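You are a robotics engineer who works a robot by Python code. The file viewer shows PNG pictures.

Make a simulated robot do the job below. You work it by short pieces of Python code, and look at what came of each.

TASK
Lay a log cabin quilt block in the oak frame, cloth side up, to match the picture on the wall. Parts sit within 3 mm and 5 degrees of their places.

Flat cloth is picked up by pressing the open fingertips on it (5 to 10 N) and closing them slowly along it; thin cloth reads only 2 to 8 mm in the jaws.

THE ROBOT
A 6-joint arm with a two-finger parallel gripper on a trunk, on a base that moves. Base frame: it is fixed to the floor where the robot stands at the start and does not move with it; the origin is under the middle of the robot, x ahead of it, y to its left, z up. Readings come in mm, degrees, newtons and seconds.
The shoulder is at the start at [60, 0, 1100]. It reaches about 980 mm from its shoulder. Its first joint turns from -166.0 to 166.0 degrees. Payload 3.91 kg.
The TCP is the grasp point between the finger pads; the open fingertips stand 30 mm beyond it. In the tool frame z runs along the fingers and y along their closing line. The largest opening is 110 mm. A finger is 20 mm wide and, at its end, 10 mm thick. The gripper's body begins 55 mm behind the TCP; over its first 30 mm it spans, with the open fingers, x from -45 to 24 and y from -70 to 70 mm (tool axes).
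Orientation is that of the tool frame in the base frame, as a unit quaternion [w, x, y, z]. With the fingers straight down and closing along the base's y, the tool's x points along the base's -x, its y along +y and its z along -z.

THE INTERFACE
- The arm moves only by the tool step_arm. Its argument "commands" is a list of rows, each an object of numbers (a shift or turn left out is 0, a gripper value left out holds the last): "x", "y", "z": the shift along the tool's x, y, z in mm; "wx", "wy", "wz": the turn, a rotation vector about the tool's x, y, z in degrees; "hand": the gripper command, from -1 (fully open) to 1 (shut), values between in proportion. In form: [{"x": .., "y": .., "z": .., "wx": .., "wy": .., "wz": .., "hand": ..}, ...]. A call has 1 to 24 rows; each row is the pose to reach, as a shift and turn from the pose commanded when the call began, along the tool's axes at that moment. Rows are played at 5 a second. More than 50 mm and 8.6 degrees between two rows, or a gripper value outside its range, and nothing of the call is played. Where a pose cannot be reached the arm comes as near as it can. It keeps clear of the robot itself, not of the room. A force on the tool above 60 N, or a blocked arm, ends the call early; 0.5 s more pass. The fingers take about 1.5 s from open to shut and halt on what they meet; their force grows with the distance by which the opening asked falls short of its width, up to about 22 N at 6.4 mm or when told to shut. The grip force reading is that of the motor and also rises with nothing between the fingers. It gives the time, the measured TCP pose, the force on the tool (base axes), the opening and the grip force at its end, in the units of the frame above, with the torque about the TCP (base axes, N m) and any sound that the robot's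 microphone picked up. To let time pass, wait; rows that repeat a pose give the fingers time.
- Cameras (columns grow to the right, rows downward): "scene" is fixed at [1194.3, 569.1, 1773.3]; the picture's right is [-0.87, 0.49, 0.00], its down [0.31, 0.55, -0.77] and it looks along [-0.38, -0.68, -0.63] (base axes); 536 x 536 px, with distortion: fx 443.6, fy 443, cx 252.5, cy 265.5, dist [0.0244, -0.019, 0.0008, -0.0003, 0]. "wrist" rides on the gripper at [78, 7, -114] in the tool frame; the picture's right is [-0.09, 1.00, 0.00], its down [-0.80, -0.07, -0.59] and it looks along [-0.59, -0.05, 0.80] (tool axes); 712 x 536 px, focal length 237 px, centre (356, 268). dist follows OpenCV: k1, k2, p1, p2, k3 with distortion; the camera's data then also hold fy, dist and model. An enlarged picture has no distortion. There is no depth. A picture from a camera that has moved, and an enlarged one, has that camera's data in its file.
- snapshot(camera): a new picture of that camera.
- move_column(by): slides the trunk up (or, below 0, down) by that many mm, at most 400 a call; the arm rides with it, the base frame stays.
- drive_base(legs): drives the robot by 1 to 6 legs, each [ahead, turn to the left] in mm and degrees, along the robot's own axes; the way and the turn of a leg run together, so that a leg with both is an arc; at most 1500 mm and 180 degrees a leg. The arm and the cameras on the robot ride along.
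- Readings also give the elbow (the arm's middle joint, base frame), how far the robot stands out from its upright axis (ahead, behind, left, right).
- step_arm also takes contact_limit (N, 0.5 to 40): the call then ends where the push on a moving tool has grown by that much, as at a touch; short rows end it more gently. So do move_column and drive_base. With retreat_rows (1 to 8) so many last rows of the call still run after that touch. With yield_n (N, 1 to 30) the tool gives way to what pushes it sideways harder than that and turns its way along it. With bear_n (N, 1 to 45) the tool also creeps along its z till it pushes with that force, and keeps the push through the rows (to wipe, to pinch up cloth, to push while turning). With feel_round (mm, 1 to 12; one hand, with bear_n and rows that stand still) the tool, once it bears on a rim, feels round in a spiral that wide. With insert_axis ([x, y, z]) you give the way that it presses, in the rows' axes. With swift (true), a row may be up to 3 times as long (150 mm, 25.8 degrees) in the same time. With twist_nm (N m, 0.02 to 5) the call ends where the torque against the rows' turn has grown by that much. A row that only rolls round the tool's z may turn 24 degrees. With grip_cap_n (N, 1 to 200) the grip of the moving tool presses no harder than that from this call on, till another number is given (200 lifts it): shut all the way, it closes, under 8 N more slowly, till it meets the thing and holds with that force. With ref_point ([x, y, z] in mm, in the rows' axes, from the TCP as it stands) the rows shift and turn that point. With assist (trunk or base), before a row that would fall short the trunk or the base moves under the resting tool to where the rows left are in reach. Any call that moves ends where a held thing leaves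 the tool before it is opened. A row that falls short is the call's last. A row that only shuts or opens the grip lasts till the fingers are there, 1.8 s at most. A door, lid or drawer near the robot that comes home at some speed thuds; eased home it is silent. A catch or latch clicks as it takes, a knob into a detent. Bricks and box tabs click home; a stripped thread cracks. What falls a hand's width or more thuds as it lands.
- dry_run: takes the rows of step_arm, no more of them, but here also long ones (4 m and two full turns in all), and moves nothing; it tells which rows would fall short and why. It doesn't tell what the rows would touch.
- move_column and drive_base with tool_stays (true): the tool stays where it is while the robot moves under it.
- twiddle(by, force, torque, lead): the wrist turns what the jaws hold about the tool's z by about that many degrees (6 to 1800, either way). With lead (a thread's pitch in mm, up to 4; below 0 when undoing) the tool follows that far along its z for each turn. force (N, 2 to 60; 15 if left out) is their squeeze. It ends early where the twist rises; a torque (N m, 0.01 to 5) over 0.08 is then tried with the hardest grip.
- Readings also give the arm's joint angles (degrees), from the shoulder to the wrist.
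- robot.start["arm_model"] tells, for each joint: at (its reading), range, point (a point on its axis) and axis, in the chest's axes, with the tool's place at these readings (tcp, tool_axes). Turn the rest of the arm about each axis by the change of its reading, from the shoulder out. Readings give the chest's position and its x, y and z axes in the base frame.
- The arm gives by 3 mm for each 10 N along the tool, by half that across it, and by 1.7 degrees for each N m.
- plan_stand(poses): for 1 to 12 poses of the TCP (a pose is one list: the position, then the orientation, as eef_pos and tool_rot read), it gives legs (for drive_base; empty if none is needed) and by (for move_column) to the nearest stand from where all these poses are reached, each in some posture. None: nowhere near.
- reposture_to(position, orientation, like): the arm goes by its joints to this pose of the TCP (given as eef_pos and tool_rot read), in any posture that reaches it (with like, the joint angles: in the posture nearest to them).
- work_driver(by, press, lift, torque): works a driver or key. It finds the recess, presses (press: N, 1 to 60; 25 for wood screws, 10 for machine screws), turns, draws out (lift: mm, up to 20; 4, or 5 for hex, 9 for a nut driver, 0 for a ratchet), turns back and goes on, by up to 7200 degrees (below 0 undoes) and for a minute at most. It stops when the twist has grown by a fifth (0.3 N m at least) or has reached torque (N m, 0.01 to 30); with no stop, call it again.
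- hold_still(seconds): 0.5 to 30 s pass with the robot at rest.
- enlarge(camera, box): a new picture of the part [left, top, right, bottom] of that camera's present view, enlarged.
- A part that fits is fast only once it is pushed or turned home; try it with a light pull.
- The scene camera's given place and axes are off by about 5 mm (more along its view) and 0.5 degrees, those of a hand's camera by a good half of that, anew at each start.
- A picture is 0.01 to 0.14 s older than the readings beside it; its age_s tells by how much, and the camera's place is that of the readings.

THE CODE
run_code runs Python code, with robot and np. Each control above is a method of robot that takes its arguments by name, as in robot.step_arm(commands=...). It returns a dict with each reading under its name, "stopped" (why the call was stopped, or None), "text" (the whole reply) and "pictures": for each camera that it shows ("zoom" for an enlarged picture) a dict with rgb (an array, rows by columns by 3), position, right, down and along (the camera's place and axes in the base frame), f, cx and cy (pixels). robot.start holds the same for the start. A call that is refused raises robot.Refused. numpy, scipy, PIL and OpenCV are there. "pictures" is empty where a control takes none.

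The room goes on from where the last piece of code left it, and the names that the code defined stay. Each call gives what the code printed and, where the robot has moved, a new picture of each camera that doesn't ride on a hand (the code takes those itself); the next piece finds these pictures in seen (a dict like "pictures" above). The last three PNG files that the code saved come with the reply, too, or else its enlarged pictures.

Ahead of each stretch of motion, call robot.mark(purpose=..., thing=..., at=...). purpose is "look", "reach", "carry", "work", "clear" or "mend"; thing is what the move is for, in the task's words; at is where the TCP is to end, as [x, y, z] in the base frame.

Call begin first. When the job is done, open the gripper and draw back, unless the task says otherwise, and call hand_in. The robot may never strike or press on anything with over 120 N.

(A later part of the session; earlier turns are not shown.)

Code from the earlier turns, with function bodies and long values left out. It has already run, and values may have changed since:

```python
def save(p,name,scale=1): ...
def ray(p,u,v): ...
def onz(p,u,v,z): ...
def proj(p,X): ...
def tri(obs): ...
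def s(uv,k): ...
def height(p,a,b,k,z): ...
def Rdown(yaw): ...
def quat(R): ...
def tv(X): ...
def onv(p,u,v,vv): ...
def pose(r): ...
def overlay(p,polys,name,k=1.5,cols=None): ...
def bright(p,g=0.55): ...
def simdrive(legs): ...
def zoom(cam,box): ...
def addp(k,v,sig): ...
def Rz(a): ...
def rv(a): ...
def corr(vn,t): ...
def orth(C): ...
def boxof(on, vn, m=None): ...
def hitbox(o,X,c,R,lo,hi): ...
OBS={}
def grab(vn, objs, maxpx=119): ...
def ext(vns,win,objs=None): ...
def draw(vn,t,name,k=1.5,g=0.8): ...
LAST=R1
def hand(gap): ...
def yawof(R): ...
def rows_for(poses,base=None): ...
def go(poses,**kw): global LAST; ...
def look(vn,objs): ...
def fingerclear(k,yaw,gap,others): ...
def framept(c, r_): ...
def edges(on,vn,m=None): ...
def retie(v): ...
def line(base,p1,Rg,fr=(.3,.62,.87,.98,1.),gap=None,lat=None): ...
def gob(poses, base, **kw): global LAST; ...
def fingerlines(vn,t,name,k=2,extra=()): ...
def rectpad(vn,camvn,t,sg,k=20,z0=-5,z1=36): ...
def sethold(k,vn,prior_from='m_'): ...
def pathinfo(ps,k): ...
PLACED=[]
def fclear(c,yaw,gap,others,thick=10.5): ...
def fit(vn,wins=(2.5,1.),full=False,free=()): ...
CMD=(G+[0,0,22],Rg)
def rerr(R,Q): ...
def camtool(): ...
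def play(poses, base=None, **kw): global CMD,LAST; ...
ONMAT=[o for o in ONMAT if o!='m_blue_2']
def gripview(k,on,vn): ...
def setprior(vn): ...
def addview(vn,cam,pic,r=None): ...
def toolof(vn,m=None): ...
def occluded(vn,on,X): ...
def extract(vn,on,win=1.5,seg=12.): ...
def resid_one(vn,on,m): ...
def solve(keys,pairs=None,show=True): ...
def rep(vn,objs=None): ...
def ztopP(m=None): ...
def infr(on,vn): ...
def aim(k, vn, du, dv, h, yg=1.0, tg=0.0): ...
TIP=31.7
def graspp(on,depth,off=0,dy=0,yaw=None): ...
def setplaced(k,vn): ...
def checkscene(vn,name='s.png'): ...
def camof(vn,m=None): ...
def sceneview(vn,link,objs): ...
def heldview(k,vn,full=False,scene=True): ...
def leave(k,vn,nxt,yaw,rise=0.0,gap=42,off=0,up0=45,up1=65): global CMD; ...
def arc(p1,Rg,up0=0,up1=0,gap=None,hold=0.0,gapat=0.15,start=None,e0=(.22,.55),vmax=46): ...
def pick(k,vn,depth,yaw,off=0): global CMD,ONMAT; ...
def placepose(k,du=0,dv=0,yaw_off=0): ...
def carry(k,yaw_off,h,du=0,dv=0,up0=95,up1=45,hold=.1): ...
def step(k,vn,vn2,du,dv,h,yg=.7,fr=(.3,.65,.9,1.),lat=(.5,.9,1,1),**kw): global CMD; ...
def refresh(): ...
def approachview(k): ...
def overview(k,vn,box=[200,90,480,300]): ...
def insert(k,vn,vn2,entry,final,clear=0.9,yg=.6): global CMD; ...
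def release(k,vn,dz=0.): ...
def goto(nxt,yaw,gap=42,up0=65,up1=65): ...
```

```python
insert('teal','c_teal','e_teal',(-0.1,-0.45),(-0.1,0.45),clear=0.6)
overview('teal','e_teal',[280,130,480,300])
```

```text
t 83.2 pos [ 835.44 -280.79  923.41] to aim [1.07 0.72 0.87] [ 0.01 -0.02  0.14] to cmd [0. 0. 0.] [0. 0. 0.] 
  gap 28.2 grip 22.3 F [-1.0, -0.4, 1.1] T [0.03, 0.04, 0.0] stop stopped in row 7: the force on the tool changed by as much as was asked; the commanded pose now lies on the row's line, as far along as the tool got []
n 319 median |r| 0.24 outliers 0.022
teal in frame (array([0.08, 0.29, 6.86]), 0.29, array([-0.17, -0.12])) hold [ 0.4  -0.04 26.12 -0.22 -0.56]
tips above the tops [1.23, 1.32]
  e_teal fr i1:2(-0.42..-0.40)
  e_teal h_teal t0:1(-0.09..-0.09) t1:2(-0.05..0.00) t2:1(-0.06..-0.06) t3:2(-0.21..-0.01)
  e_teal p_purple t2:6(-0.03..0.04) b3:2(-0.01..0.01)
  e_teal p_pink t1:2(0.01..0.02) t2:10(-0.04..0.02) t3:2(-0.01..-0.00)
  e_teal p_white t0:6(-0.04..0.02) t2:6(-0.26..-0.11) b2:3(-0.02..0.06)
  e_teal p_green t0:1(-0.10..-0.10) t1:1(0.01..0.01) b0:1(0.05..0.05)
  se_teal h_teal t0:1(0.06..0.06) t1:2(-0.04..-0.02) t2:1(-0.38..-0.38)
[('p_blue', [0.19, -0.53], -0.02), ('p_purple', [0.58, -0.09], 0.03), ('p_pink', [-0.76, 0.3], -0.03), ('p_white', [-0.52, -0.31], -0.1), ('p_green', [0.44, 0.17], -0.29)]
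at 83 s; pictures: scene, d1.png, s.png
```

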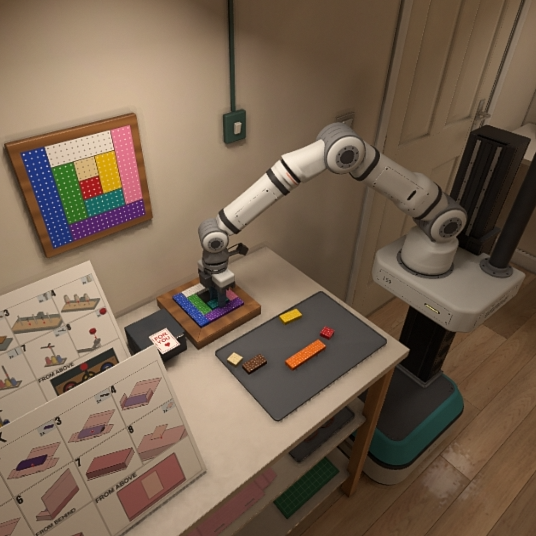

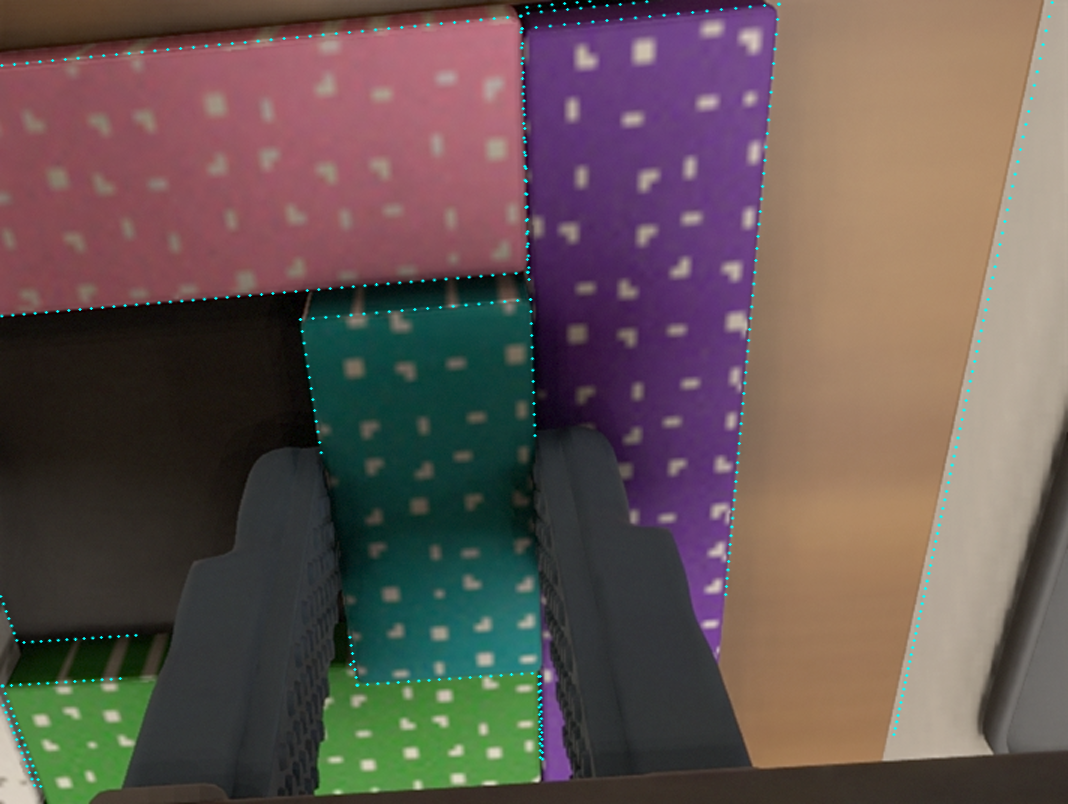

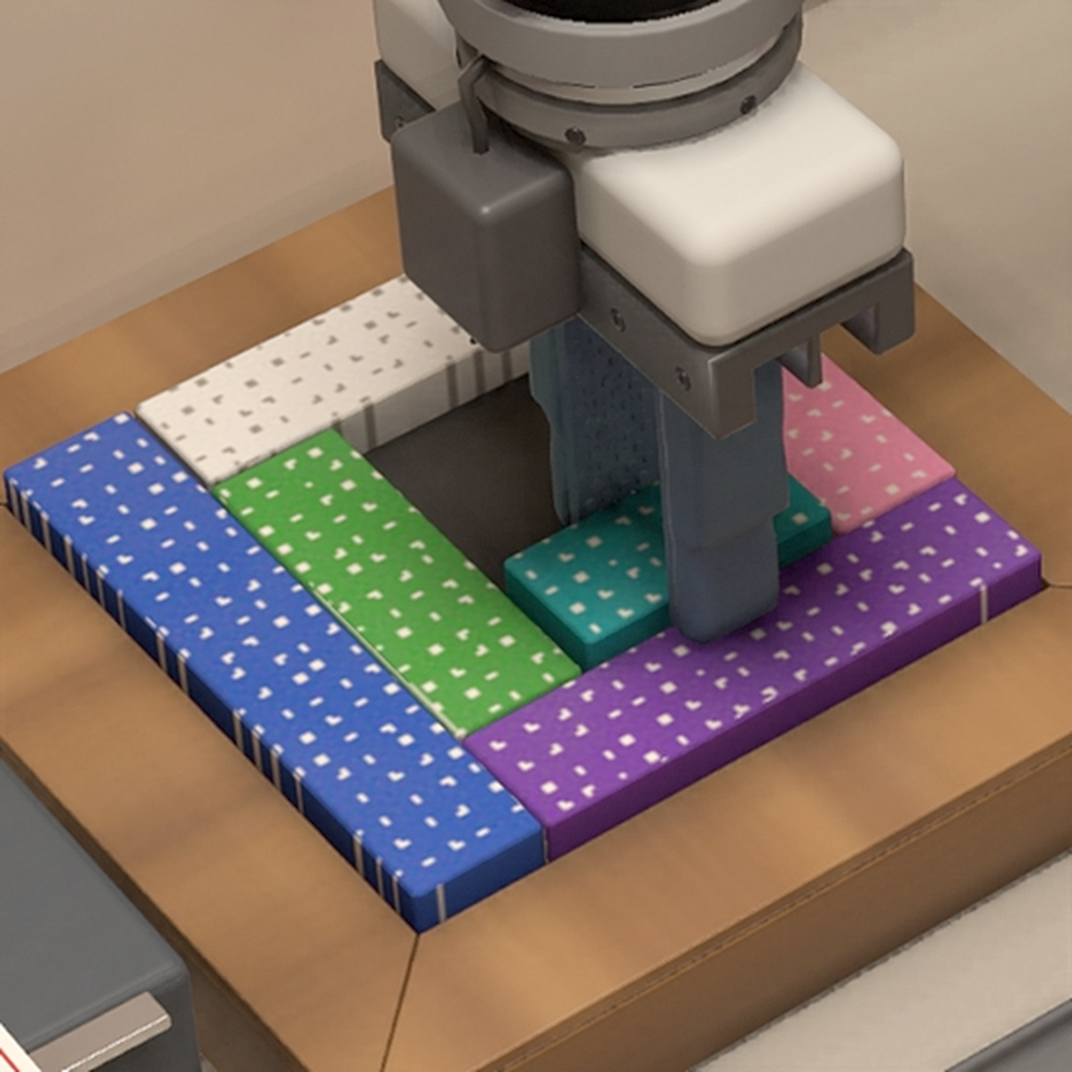

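```python
release('teal','e_teal',dz=0.4)
```

```text
t 84.1 pos [ 834.2  -281.28  924.37] to aim [-0.4   0.39  0.95] [-0.04 -0.02 -0.06] to cmd [-0.4   0.39  0.95] [-0.04 -0.02 -0.06] 
  gap 35.8 grip 0.0 F [0.0, -0.7, -0.2] T [0.0, -0.01, 0.0] stop None []
n 178 median |r| 0.22 outliers 0.017
  r_teal p_teal t0:5(-0.06..0.01) t1:2(-0.01..-0.00) t2:5(-0.04..0.56) t3:2(-0.18..-0.09)
  sr_teal p_teal t0:2(0.03..0.09) t1:2(-0.62..-0.59) t2:1(-0.49..-0.49)
[('p_blue', [0.17, -0.52], -0.02), ('p_purple', [0.47, -0.1], 0.06), ('p_pink', [-0.4, 0.32], 0.01), ('p_white', [-0.89, -0.28], -0.14), ('p_green', [0.49, 0.24], -0.0), ('p_teal', [0.6, 0.14], 0.28)]
at 84 s; pictures: scene, d1.png, s.png
```

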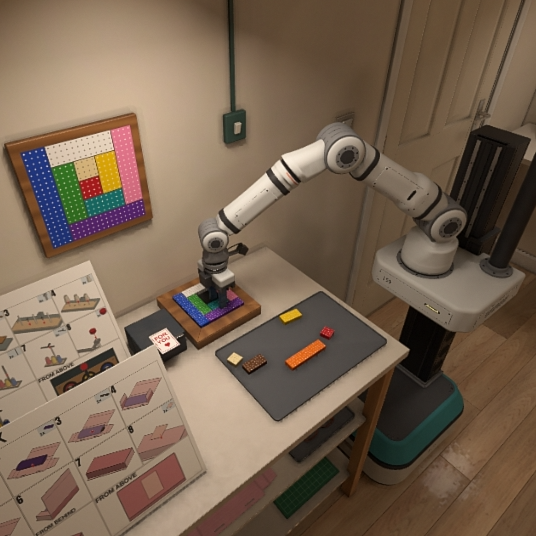

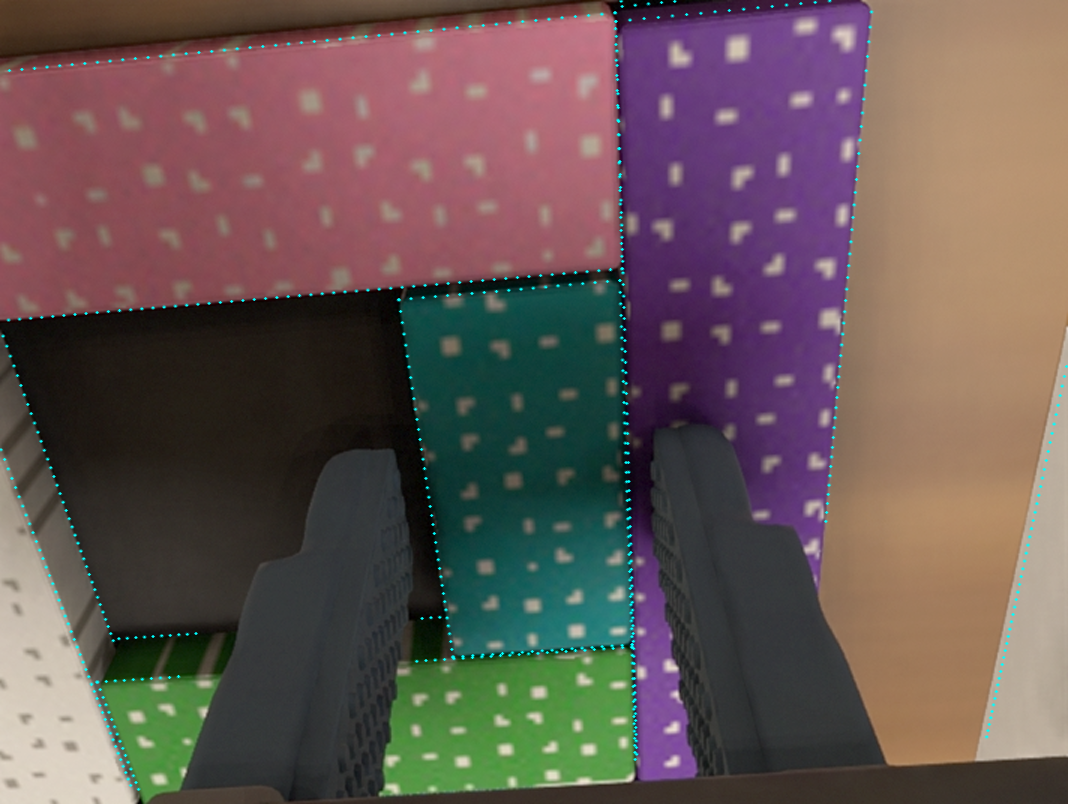

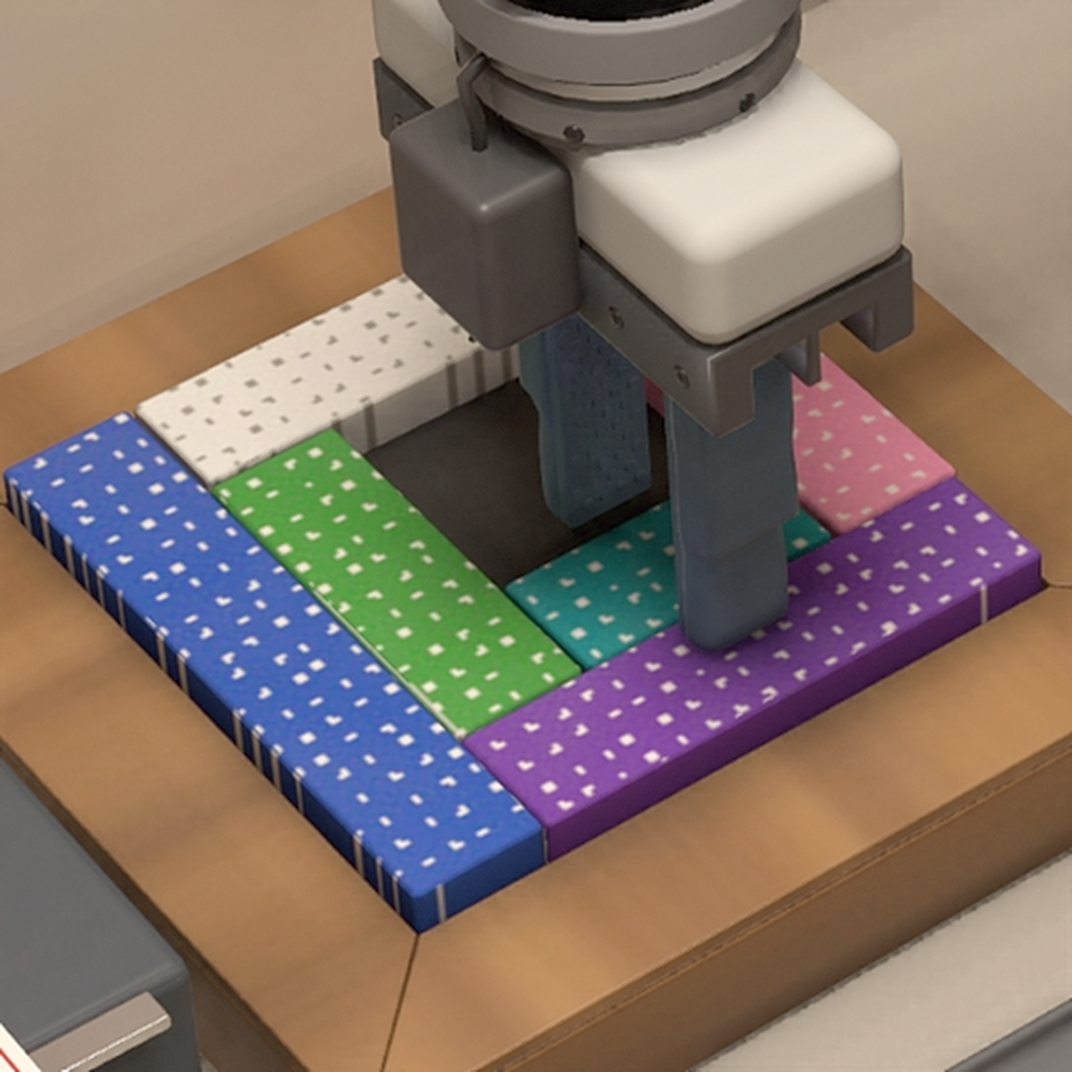

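```python
goto('yellow',0,up0=55,up1=65); refresh(); checkscene('k6'); approachview('yellow')
```

```text
[(67.5, 'm_red'), (80.9, 'm_orange')]
tip z [901, 920, 928, 927, 921, 907, 891, 879, 875]
t 86.4 pos [ 665.23 -158.68  905.79] to aim [ 0.87  2.   -0.52] [-0.32 -0.12 -0.05] to cmd [ 0.87  2.   -0.52] [-0.32 -0.12 -0.05] 
  gap 41.6 grip 0.0 F [0.6, -0.5, -0.2] T [0.0, 0.01, 0.04] stop None []
p_blue [ 0.16 -0.5 ] -0.01
p_purple [ 0.5  -0.06] 0.06
p_pink [-0.77  0.35] 0.04
p_white [-0.6  -0.26] -0.07
p_green [ 0.47 -0.6 ] -0.06
p_teal [0.24 0.08] 0.32
  k6 p_teal t0:5(-0.03..0.01) t1:2(-0.89..-0.85) t2:5(-0.56..0.78) t3:2(-0.15..-0.09)
n 218 median |r| 0.25 outliers 0.005
yellow [ 664.35 -160.69 -178.6 ] tool-cmd [ 0.57  0.54 -0.21] [-0.4  -0.13  0.09]
  a_yellow m_yellow t0:5(-0.07..0.03) t1:2(-0.02..-0.01) t2:5(-0.09..0.01) t3:2(-0.23..-0.18) b3:2(-0.05..-0.04)
at 86 s; pictures: scene, s.png, d1.png
```

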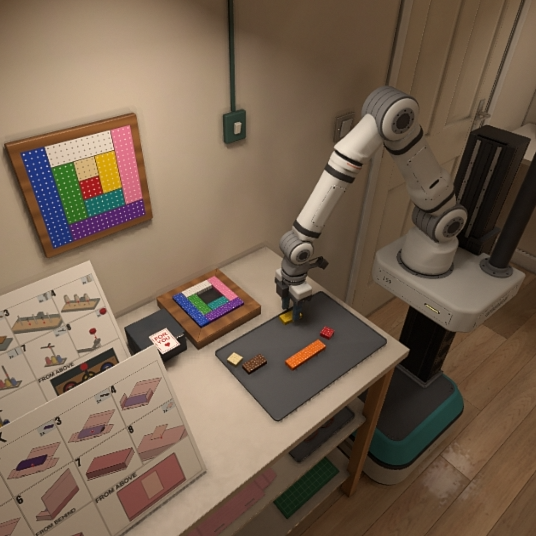

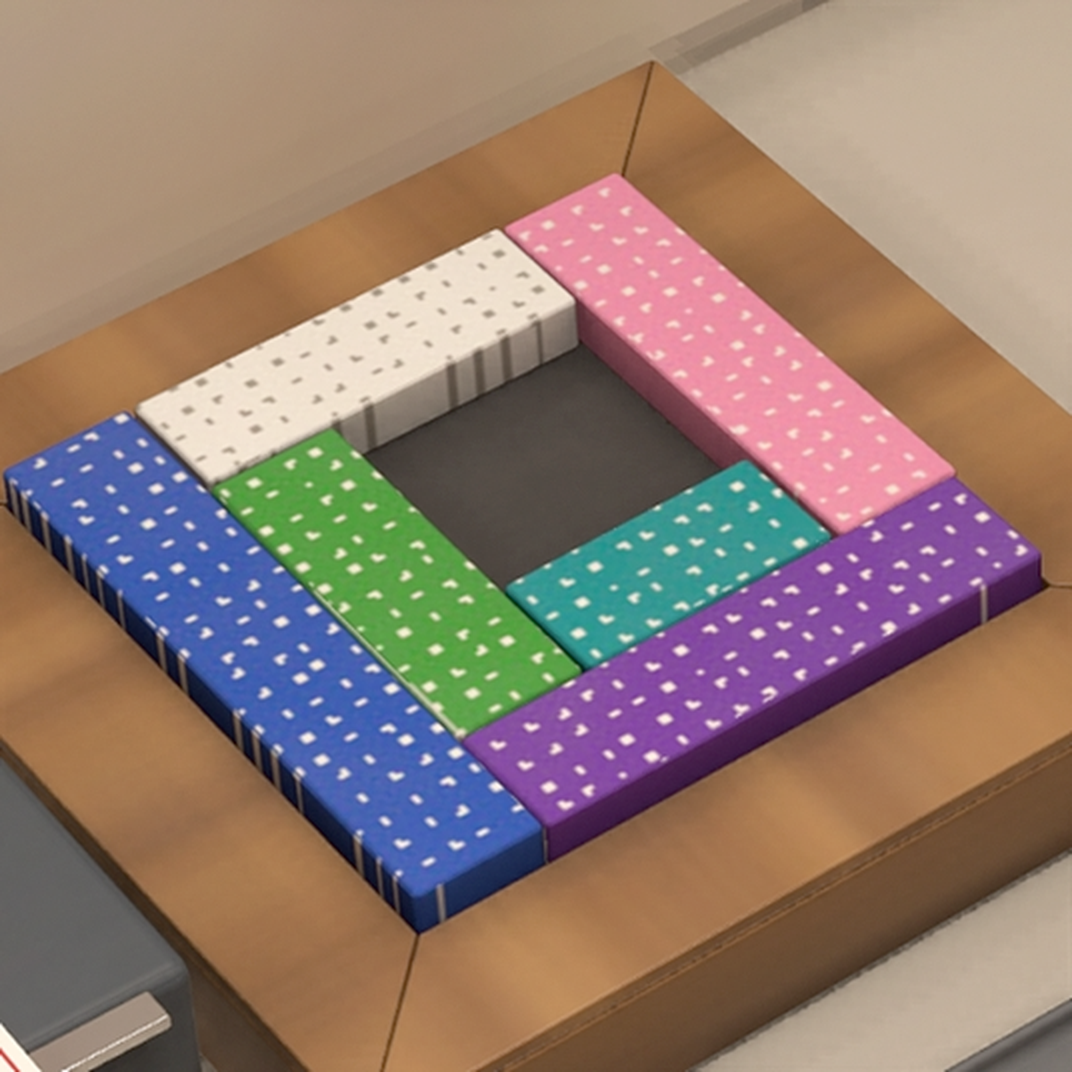

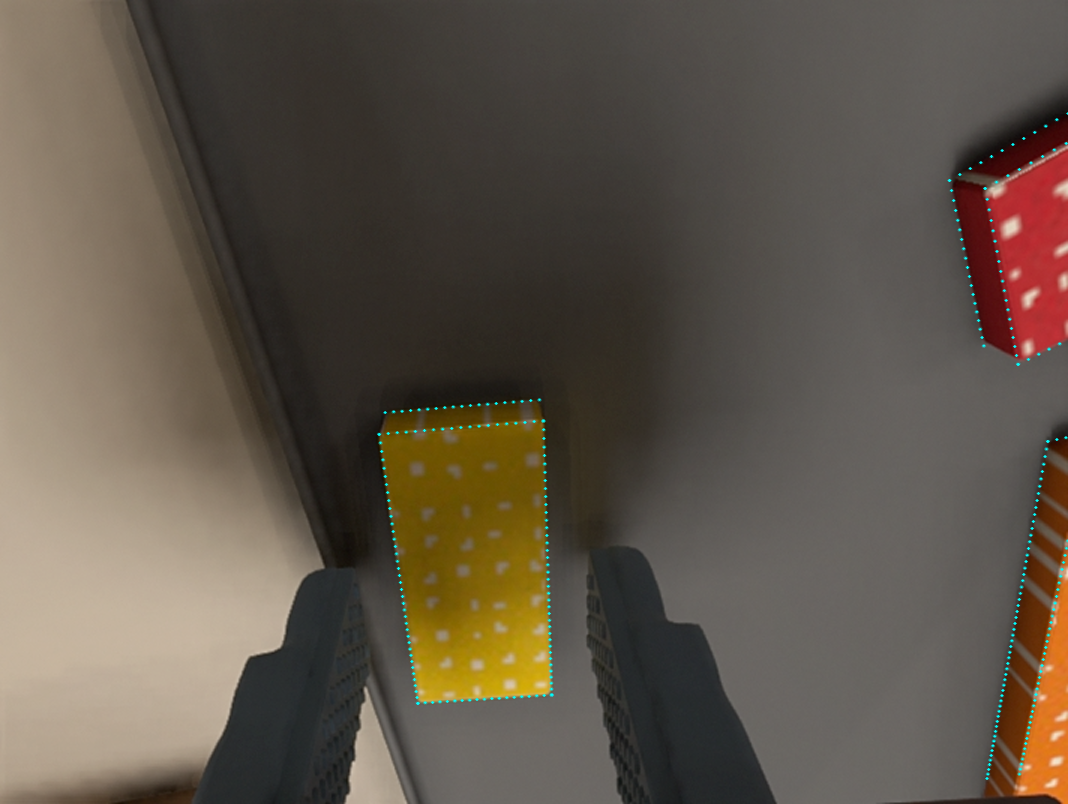

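```python
pick('yellow','a_yellow',5.6,0)
assert LAST['finger_gap']>25
refresh(); play(carry('yellow',-90,16,du=0,dv=-.1,up0=95,up1=50))
if LAST['finger_gap']>25: heldview('yellow','c_yellow',full=True); overview('yellow','c_yellow',[240,90,520,310])
```

```text
t 88.4 pos [ 665.76 -161.16  889.61] to aim [ 1.4  -0.48 -1.34] [ 0.34 -0.03  0.09] to cmd [ 2.   -0.05 -1.55] [-0.07 -0.16  0.18] 
  gap 28.4 grip 21.8 F [0.5, -0.2, -0.1] T [-0.01, -0.01, 0.03] stop None []
n 32 median |r| 0.46 outliers 0.031
held [-0.39  0.   26.04  0.   -0.07] depth 5.7 sd [0.18 0.17 0.32]
[ 175. -283.  901.] 1 u 143.0 207.0 v -302.0 -263.0 bottom 863.0
[ 180. -291.  938.] -2 u 148.0 213.0 v -311.0 -270.0 bottom 900.0
[ 206. -328.  959.] -18 u 173.0 240.0 v -355.0 -301.0 bottom 921.0
[ 231. -366.  966.] -33 u 200.0 264.0 v -397.0 -334.0 bottom 928.0
[ 257. -403.  966.] -49 u 229.0 286.0 v -437.0 -370.0 bottom 928.0
[ 283. -441.  960.] -65 u 261.0 305.0 v -474.0 -408.0 bottom 922.0
[ 303. -471.  944.] -78 u 287.0 320.0 v -502.0 -440.0 bottom 906.0
[ 307. -476.  932.] -80 u 292.0 322.0 v -506.0 -446.0 bottom 894.0
t 92.0 pos [ 827.18 -328.8   930.84] to aim [ 0.14 -0.09 -1.25] [-0.31 -0.14 -0.35] to cmd [ 0.14 -0.09 -1.25] [-0.31 -0.14 -0.35] 
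  gap 28.4 grip 21.5 F [-0.4, 0.4, -0.1] T [0.01, -0.03, 0.0] stop None []
n 3775 median |r| 0.2 outliers 0.016
yellow in frame (array([-0.76, -0.28, 15.76]), -0.32, array([-0.04,  0.55])) hold [-0.36  0.01 26.03 -0.03 -0.25]
  c_yellow h_yellow t0:1(-0.00..-0.00) t1:2(-0.02..-0.00) t2:1(-0.03..-0.03) t3:2(-0.09..-0.01) b3:2(0.02..0.02)
  c_yellow p_blue t0:11(-0.48..0.02) t1:2(0.01..0.02) t2:12(-0.03..0.03) t3:2(-0.00..0.00)
  c_yellow p_purple t0:10(-0.46..0.05) t1:2(0.04..0.05) t2:10(-0.04..-0.02) t3:2(0.03..0.06)
  c_yellow p_pink t0:6(-0.01..0.02)
  c_yellow p_white t0:3(-0.03..0.01) t1:2(-0.04..0.01) t2:2(-0.06..0.45) t3:1(-0.03..-0.03)
  c_yellow p_green t0:6(-0.15..0.04) t1:2(0.02..0.04) t2:7(-0.02..0.01) b0:4(-0.04..0.03)
  c_yellow p_teal t0:5(-0.02..0.05) t1:2(0.02..0.04) t3:2(0.02..0.04)
  sc_yellow h_yellow t0:1(-0.10..-0.10) t2:1(0.08..0.08) t3:2(-0.35..-0.16) b2:1(0.06..0.06) b3:2(-0.17..-0.12)
[('p_blue', [0.13, -0.44], -0.0), ('p_purple', [0.5, -0.15], 0.01), ('p_pink', [-0.81, 0.34], 0.01), ('p_white', [-0.66, -0.39], 0.04), ('p_green', [0.42, 0.09], -0.13), ('p_teal', [0.12, 0.06], 0.33)]
at 92 s; pictures: scene, d1.png, s.png
```

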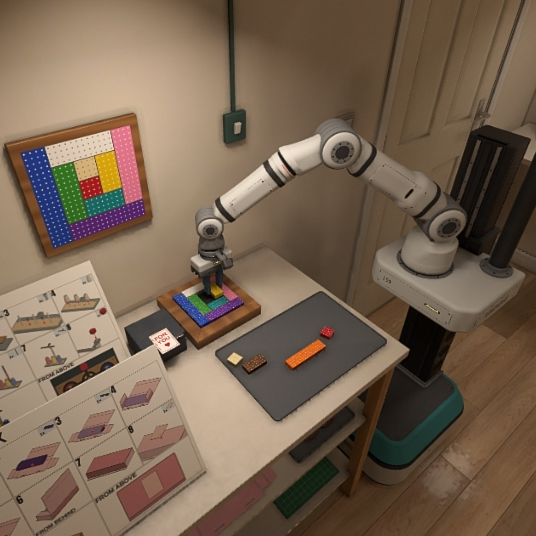

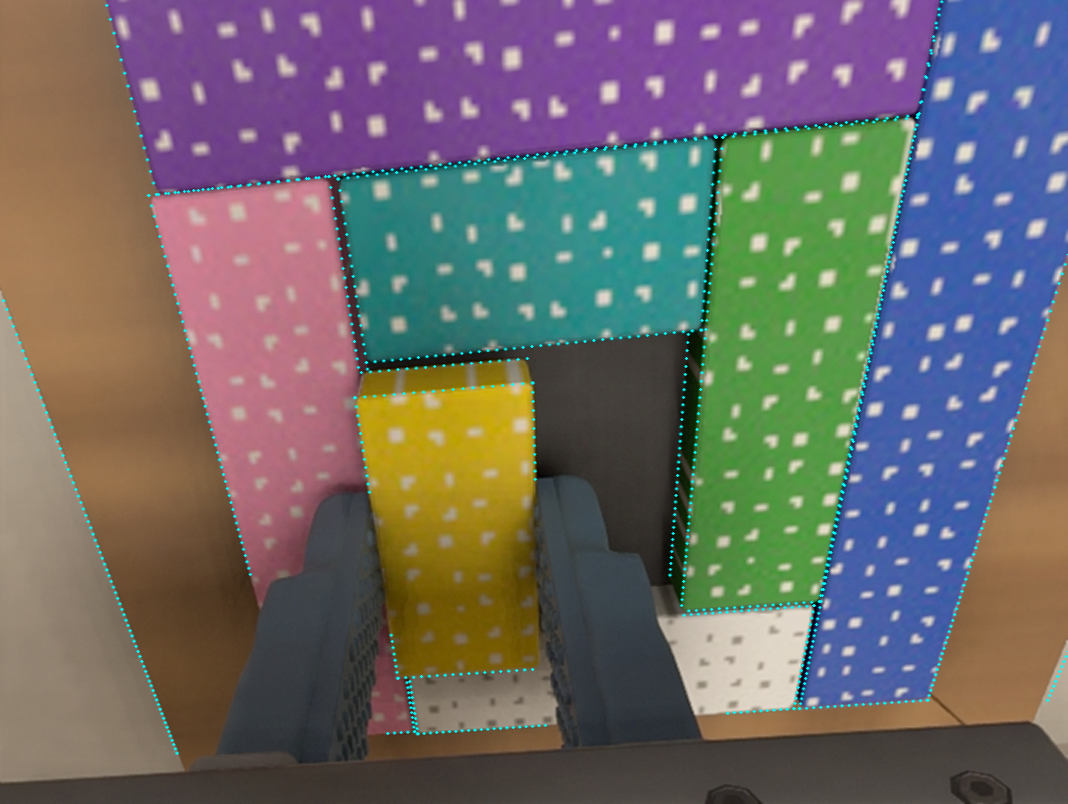

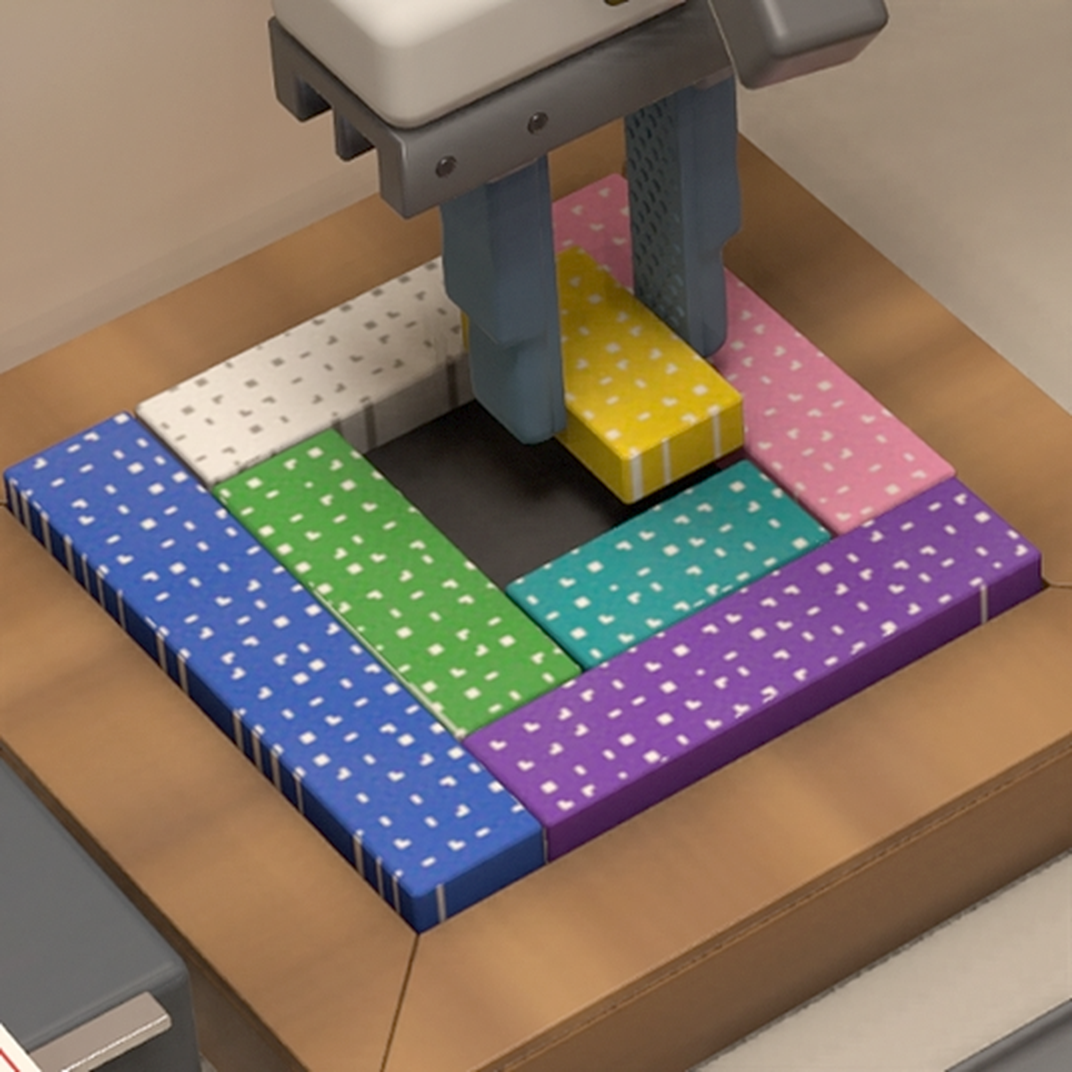

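```python
insert('yellow','c_yellow','e_yellow',(-0.6,-0.3),(-0.95,-0.3),clear=1.1)
if infr('h_yellow','e_yellow')[0][2]<8.5: release('yellow','e_yellow',dz=0.4 if LAST['stopped'] else 0)
else: overview('yellow','e_yellow',[280,130,480,300])
```

```text
t 93.5 pos [ 826.66 -330.31  924.08] to aim [ 0.54 -1.39  1.12] [-0.06 -0.04 -0.2 ] to cmd [-0.17 -1.6   0.78] [-0.42 -0.14 -0.55] 
  gap 28.4 grip 21.7 F [-0.9, 0.8, -0.7] T [-0.02, 0.0, 0.0] stop None []
n 445 median |r| 0.27 outliers 0.029
yellow in frame (array([-0.79, -0.72,  8.22]), -0.23, array([0.04, 0.58])) hold [-0.34  0.02 25.98 -0.04 -0.27]
tips above the tops [2.52, 2.49]
t 94.1 pos [ 827.4  -328.48  923.07] to aim [ 1.02  0.83 -1.11] [ 0.04 -0.09  0.42] to cmd [ 1.02  0.83 -1.11] [ 0.04 -0.09  0.42] 
  gap 35.7 grip 0.1 F [0.1, -0.1, 0.2] T [0.01, 0.03, -0.04] stop None []
n 250 median |r| 0.24 outliers 0.024
  r_yellow p_yellow t0:5(-0.02..0.06) t1:2(-0.03..-0.01) t2:5(-0.01..0.02) t3:2(-0.18..-0.10)
  sr_yellow p_yellow t0:5(-0.05..0.10) t2:1(0.26..0.26) t3:2(-0.18..-0.03) b2:1(0.24..0.24)
[('p_blue', [0.11, -0.44], 0.03), ('p_purple', [0.48, -0.15], 0.02), ('p_pink', [-0.79, 0.31], 0.09), ('p_white', [-0.7, -0.58], -0.23), ('p_green', [0.45, 0.16], -0.1), ('p_teal', [0.15, 0.03], 0.42), ('p_yellow', [-0.69, -0.77], 0.5)]
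at 94 s; pictures: scene, d1.png, s.png
```

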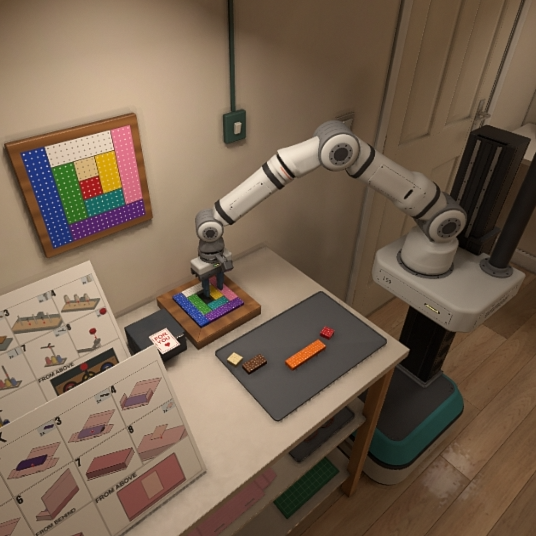

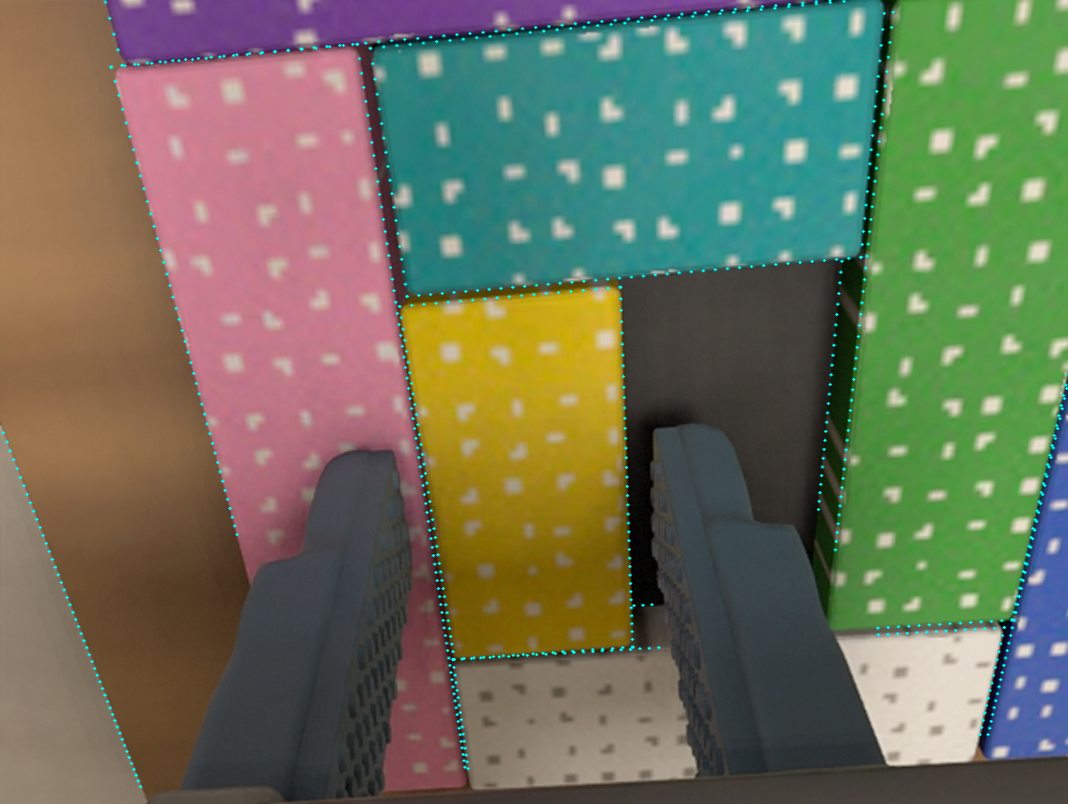

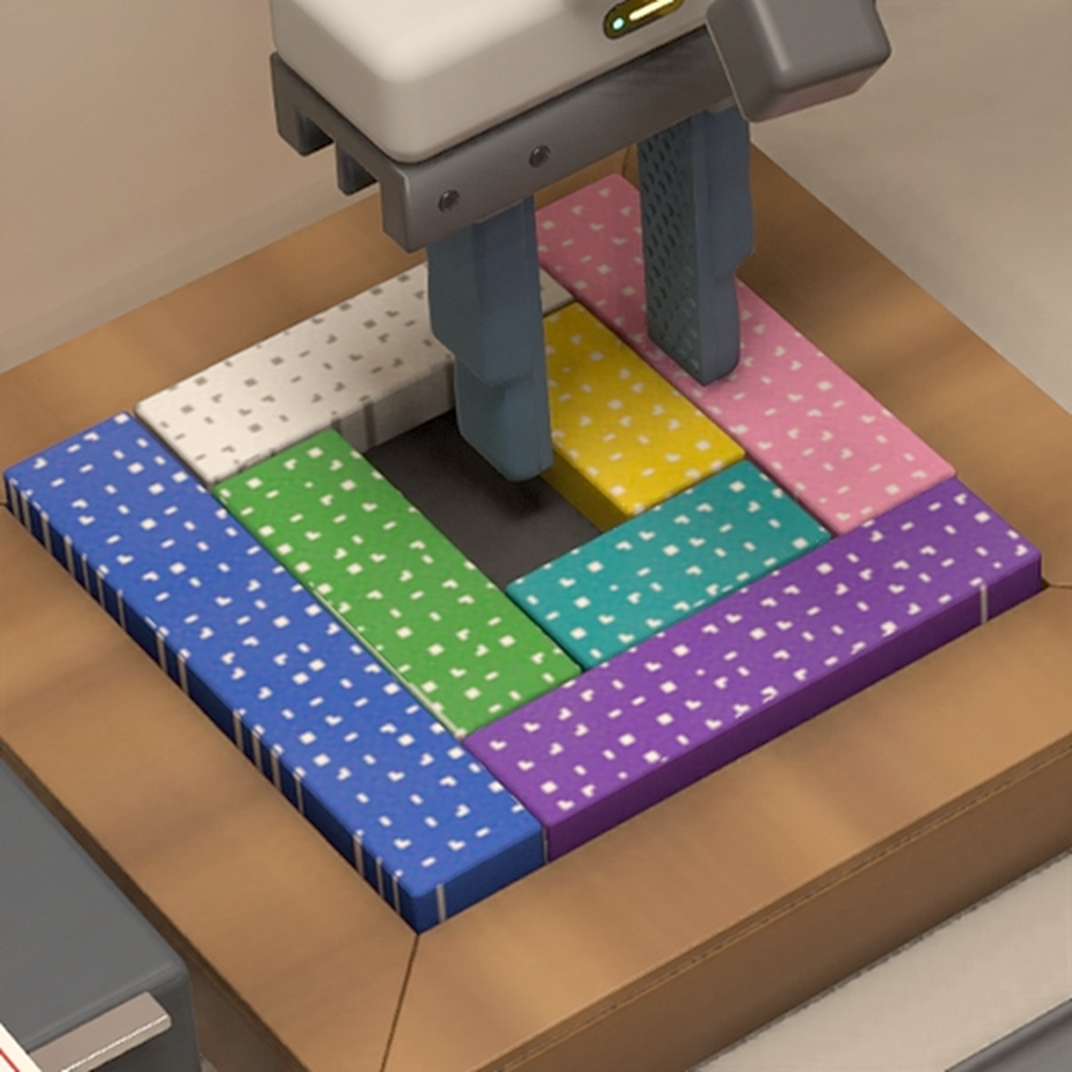

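```python
goto('cream',-65,up0=60,up1=65); refresh(); checkscene('k7'); approachview('cream')
```

```text
[(23.0, 'm_brown'), (105.7, 'm_orange')]
tip z [902, 921, 930, 931, 927, 919, 905, 890, 879, 875]
t 96.5 pos [874.44 -96.75 906.21] to aim [-0.7   1.81 -0.05] [ 0.12 -0.15  0.11] to cmd [-0.7   1.81 -0.05] [ 0.12 -0.15  0.11] 
  gap 41.3 grip 0.0 F [0.6, -0.7, 0.3] T [0.0, 0.01, -0.01] stop None []
p_blue [ 0.14 -0.54] -0.01
p_purple [ 0.71 -0.03] -0.04
p_pink [-0.62  0.35] 0.03
p_white [-0.67 -0.68] -0.09
p_green [0.41 0.23] 0.02
p_teal [-0.25 -0.09] 0.56
p_yellow [-0.86 -0.72] 0.54
  k7 p_yellow t0:1(0.11..0.11) t1:2(-0.02..0.04) t2:5(-0.00..0.06) t3:1(-0.01..-0.01) b2:4(0.04..0.12)
n 55 median |r| 0.6 outliers 0.127
cream [ 875.17  -98.55 -155.23] tool-cmd [-1.28  0.99 -0.09] [ 0.12 -0.12  0.28]
  a_cream m_cream t0:2(-0.03..-0.01) t1:2(-0.08..-0.06) t2:2(-0.20..-0.19) t3:2(-0.05..-0.04) b2:2(0.05..0.09)
at 97 s; pictures: scene, s.png, d1.png
```

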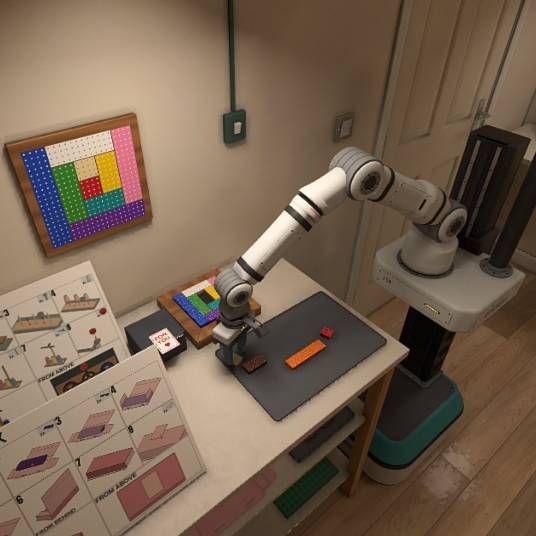

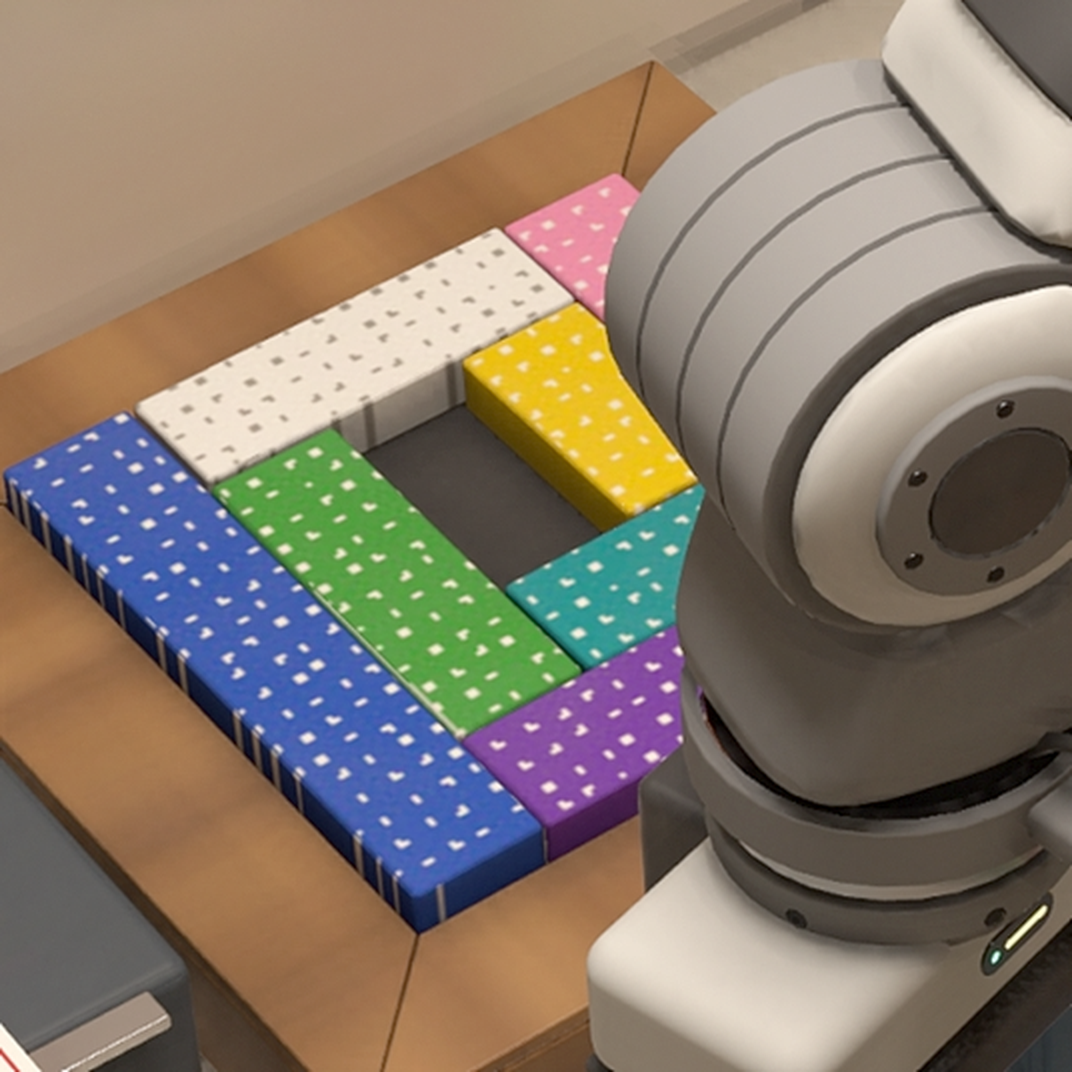

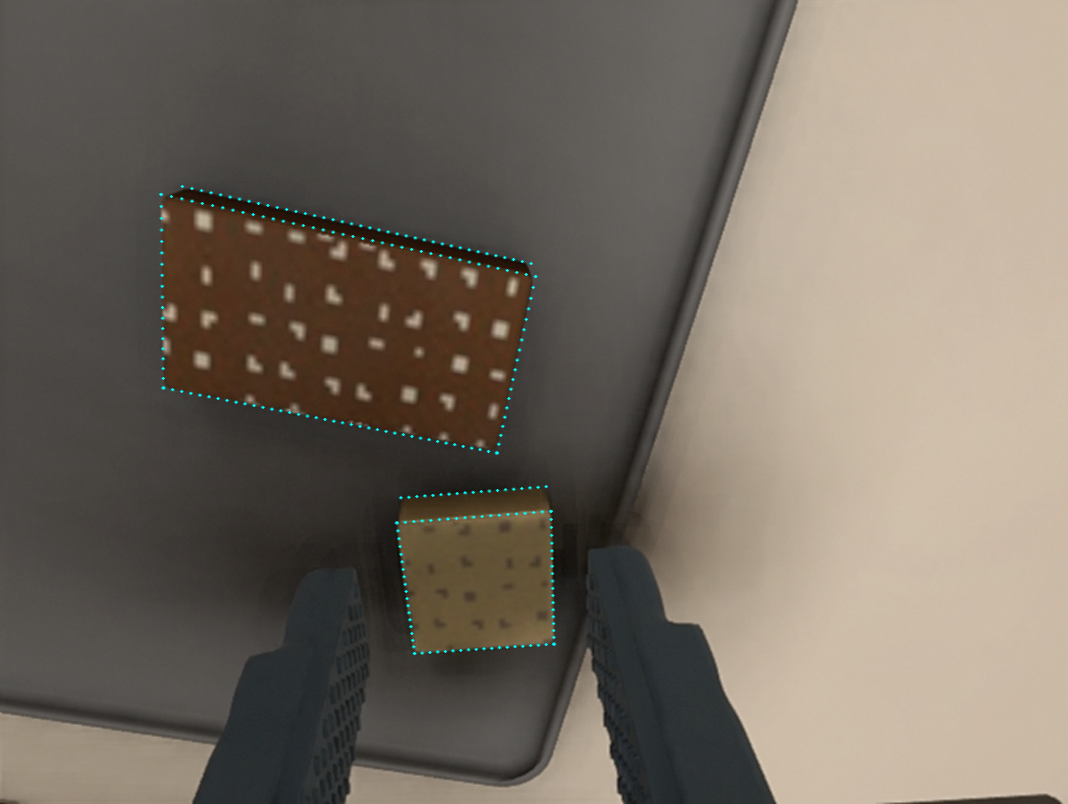

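```python
pick('cream','a_cream',5.8,-65)
assert LAST['finger_gap']>25
refresh(); play(carry('cream',-90,16,du=0,dv=0,up0=95,up1=45))
if LAST['finger_gap']>25: heldview('cream','c_cream',full=True); overview('cream','c_cream',[240,120,480,300])
```

```text
t 98.3 pos [875.56 -99.26 890.92] to aim [ 0.38 -0.71  0.21] [ 0.07 -0.02  0.13] to cmd [-0.85  0.32  0.12] [ 0.19 -0.15  0.41] 
  gap 28.5 grip 21.8 F [-0.4, 1.0, 0.1] T [-0.01, -0.03, -0.04] stop None []
n 17 median |r| 0.05 outliers 0.0
held [ 0.6   0.   26.64  0.   -0.03] depth 5.1 sd [0.08 0.1  0.2 ]
[ 394. -258.  901.] -65 u 375.0 412.0 v -276.0 -239.0 bottom 862.0
[ 392. -266.  936.] -66 u 373.0 410.0 v -283.0 -247.0 bottom 897.0
[ 377. -329.  962.] -70 u 359.0 394.0 v -346.0 -311.0 bottom 923.0
[ 360. -398.  965.] -74 u 343.0 376.0 v -414.0 -381.0 bottom 926.0
[ 343. -466.  953.] -78 u 328.0 359.0 v -481.0 -450.0 bottom 915.0
[ 337. -491.  936.] -80 u 322.0 352.0 v -506.0 -475.0 bottom 897.0
t 101.4 pos [ 860.18 -338.77  931.87] to aim [ 0.8   0.39 -0.73] [-0.   -0.08 -0.32] to cmd [ 0.8   0.39 -0.73] [-0.   -0.08 -0.32] 
  gap 28.5 grip 22.2 F [-1.1, 0.0, -0.4] T [-0.03, -0.01, -0.01] stop None []
n 3990 median |r| 0.19 outliers 0.015
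cream in frame (array([-0.68, -0.41, 15.45]), -0.2, array([-0.05,  0.22])) hold [ 0.35  0.   26.62 -0.06 -0.19]
  c_cream h_cream t1:2(-0.06..-0.02) t3:2(-0.17..-0.08) b3:2(-0.00..0.01)
  c_cream p_blue t1:1(0.03..0.03) t2:12(-0.03..0.04) t3:2(-0.00..-0.00)
  c_cream p_purple t0:10(-0.41..-0.13) t1:2(0.05..0.06) t2:10(-0.07..-0.04) t3:2(0.04..0.05)
  c_cream p_pink t0:10(-0.03..0.01) t2:6(-0.71..-0.06)
  c_cream p_white t0:2(-0.02..-0.00)
  c_cream p_green t2:7(-0.01..0.03)
  c_cream p_teal t0:5(-0.03..0.08) t1:2(-0.00..0.02) t3:2(0.02..0.05)
  c_cream p_yellow t0:4(0.01..0.03) b2:3(-0.00..0.03)
  sc_cream h_cream t3:2(-0.29..-0.22) b3:2(-0.08..-0.07)
[('p_blue', [0.15, -0.43], 0.04), ('p_purple', [0.46, -0.15], 0.03), ('p_pink', [-0.84, 0.32], 0.0), ('p_white', [-0.83, -0.86], 0.06), ('p_green', [0.41, 0.26], -0.08), ('p_teal', [0.16, 0.12], 0.33), ('p_yellow', [-0.73, -0.73], 0.54)]
at 101 s; pictures: scene, d1.png, s.png
```

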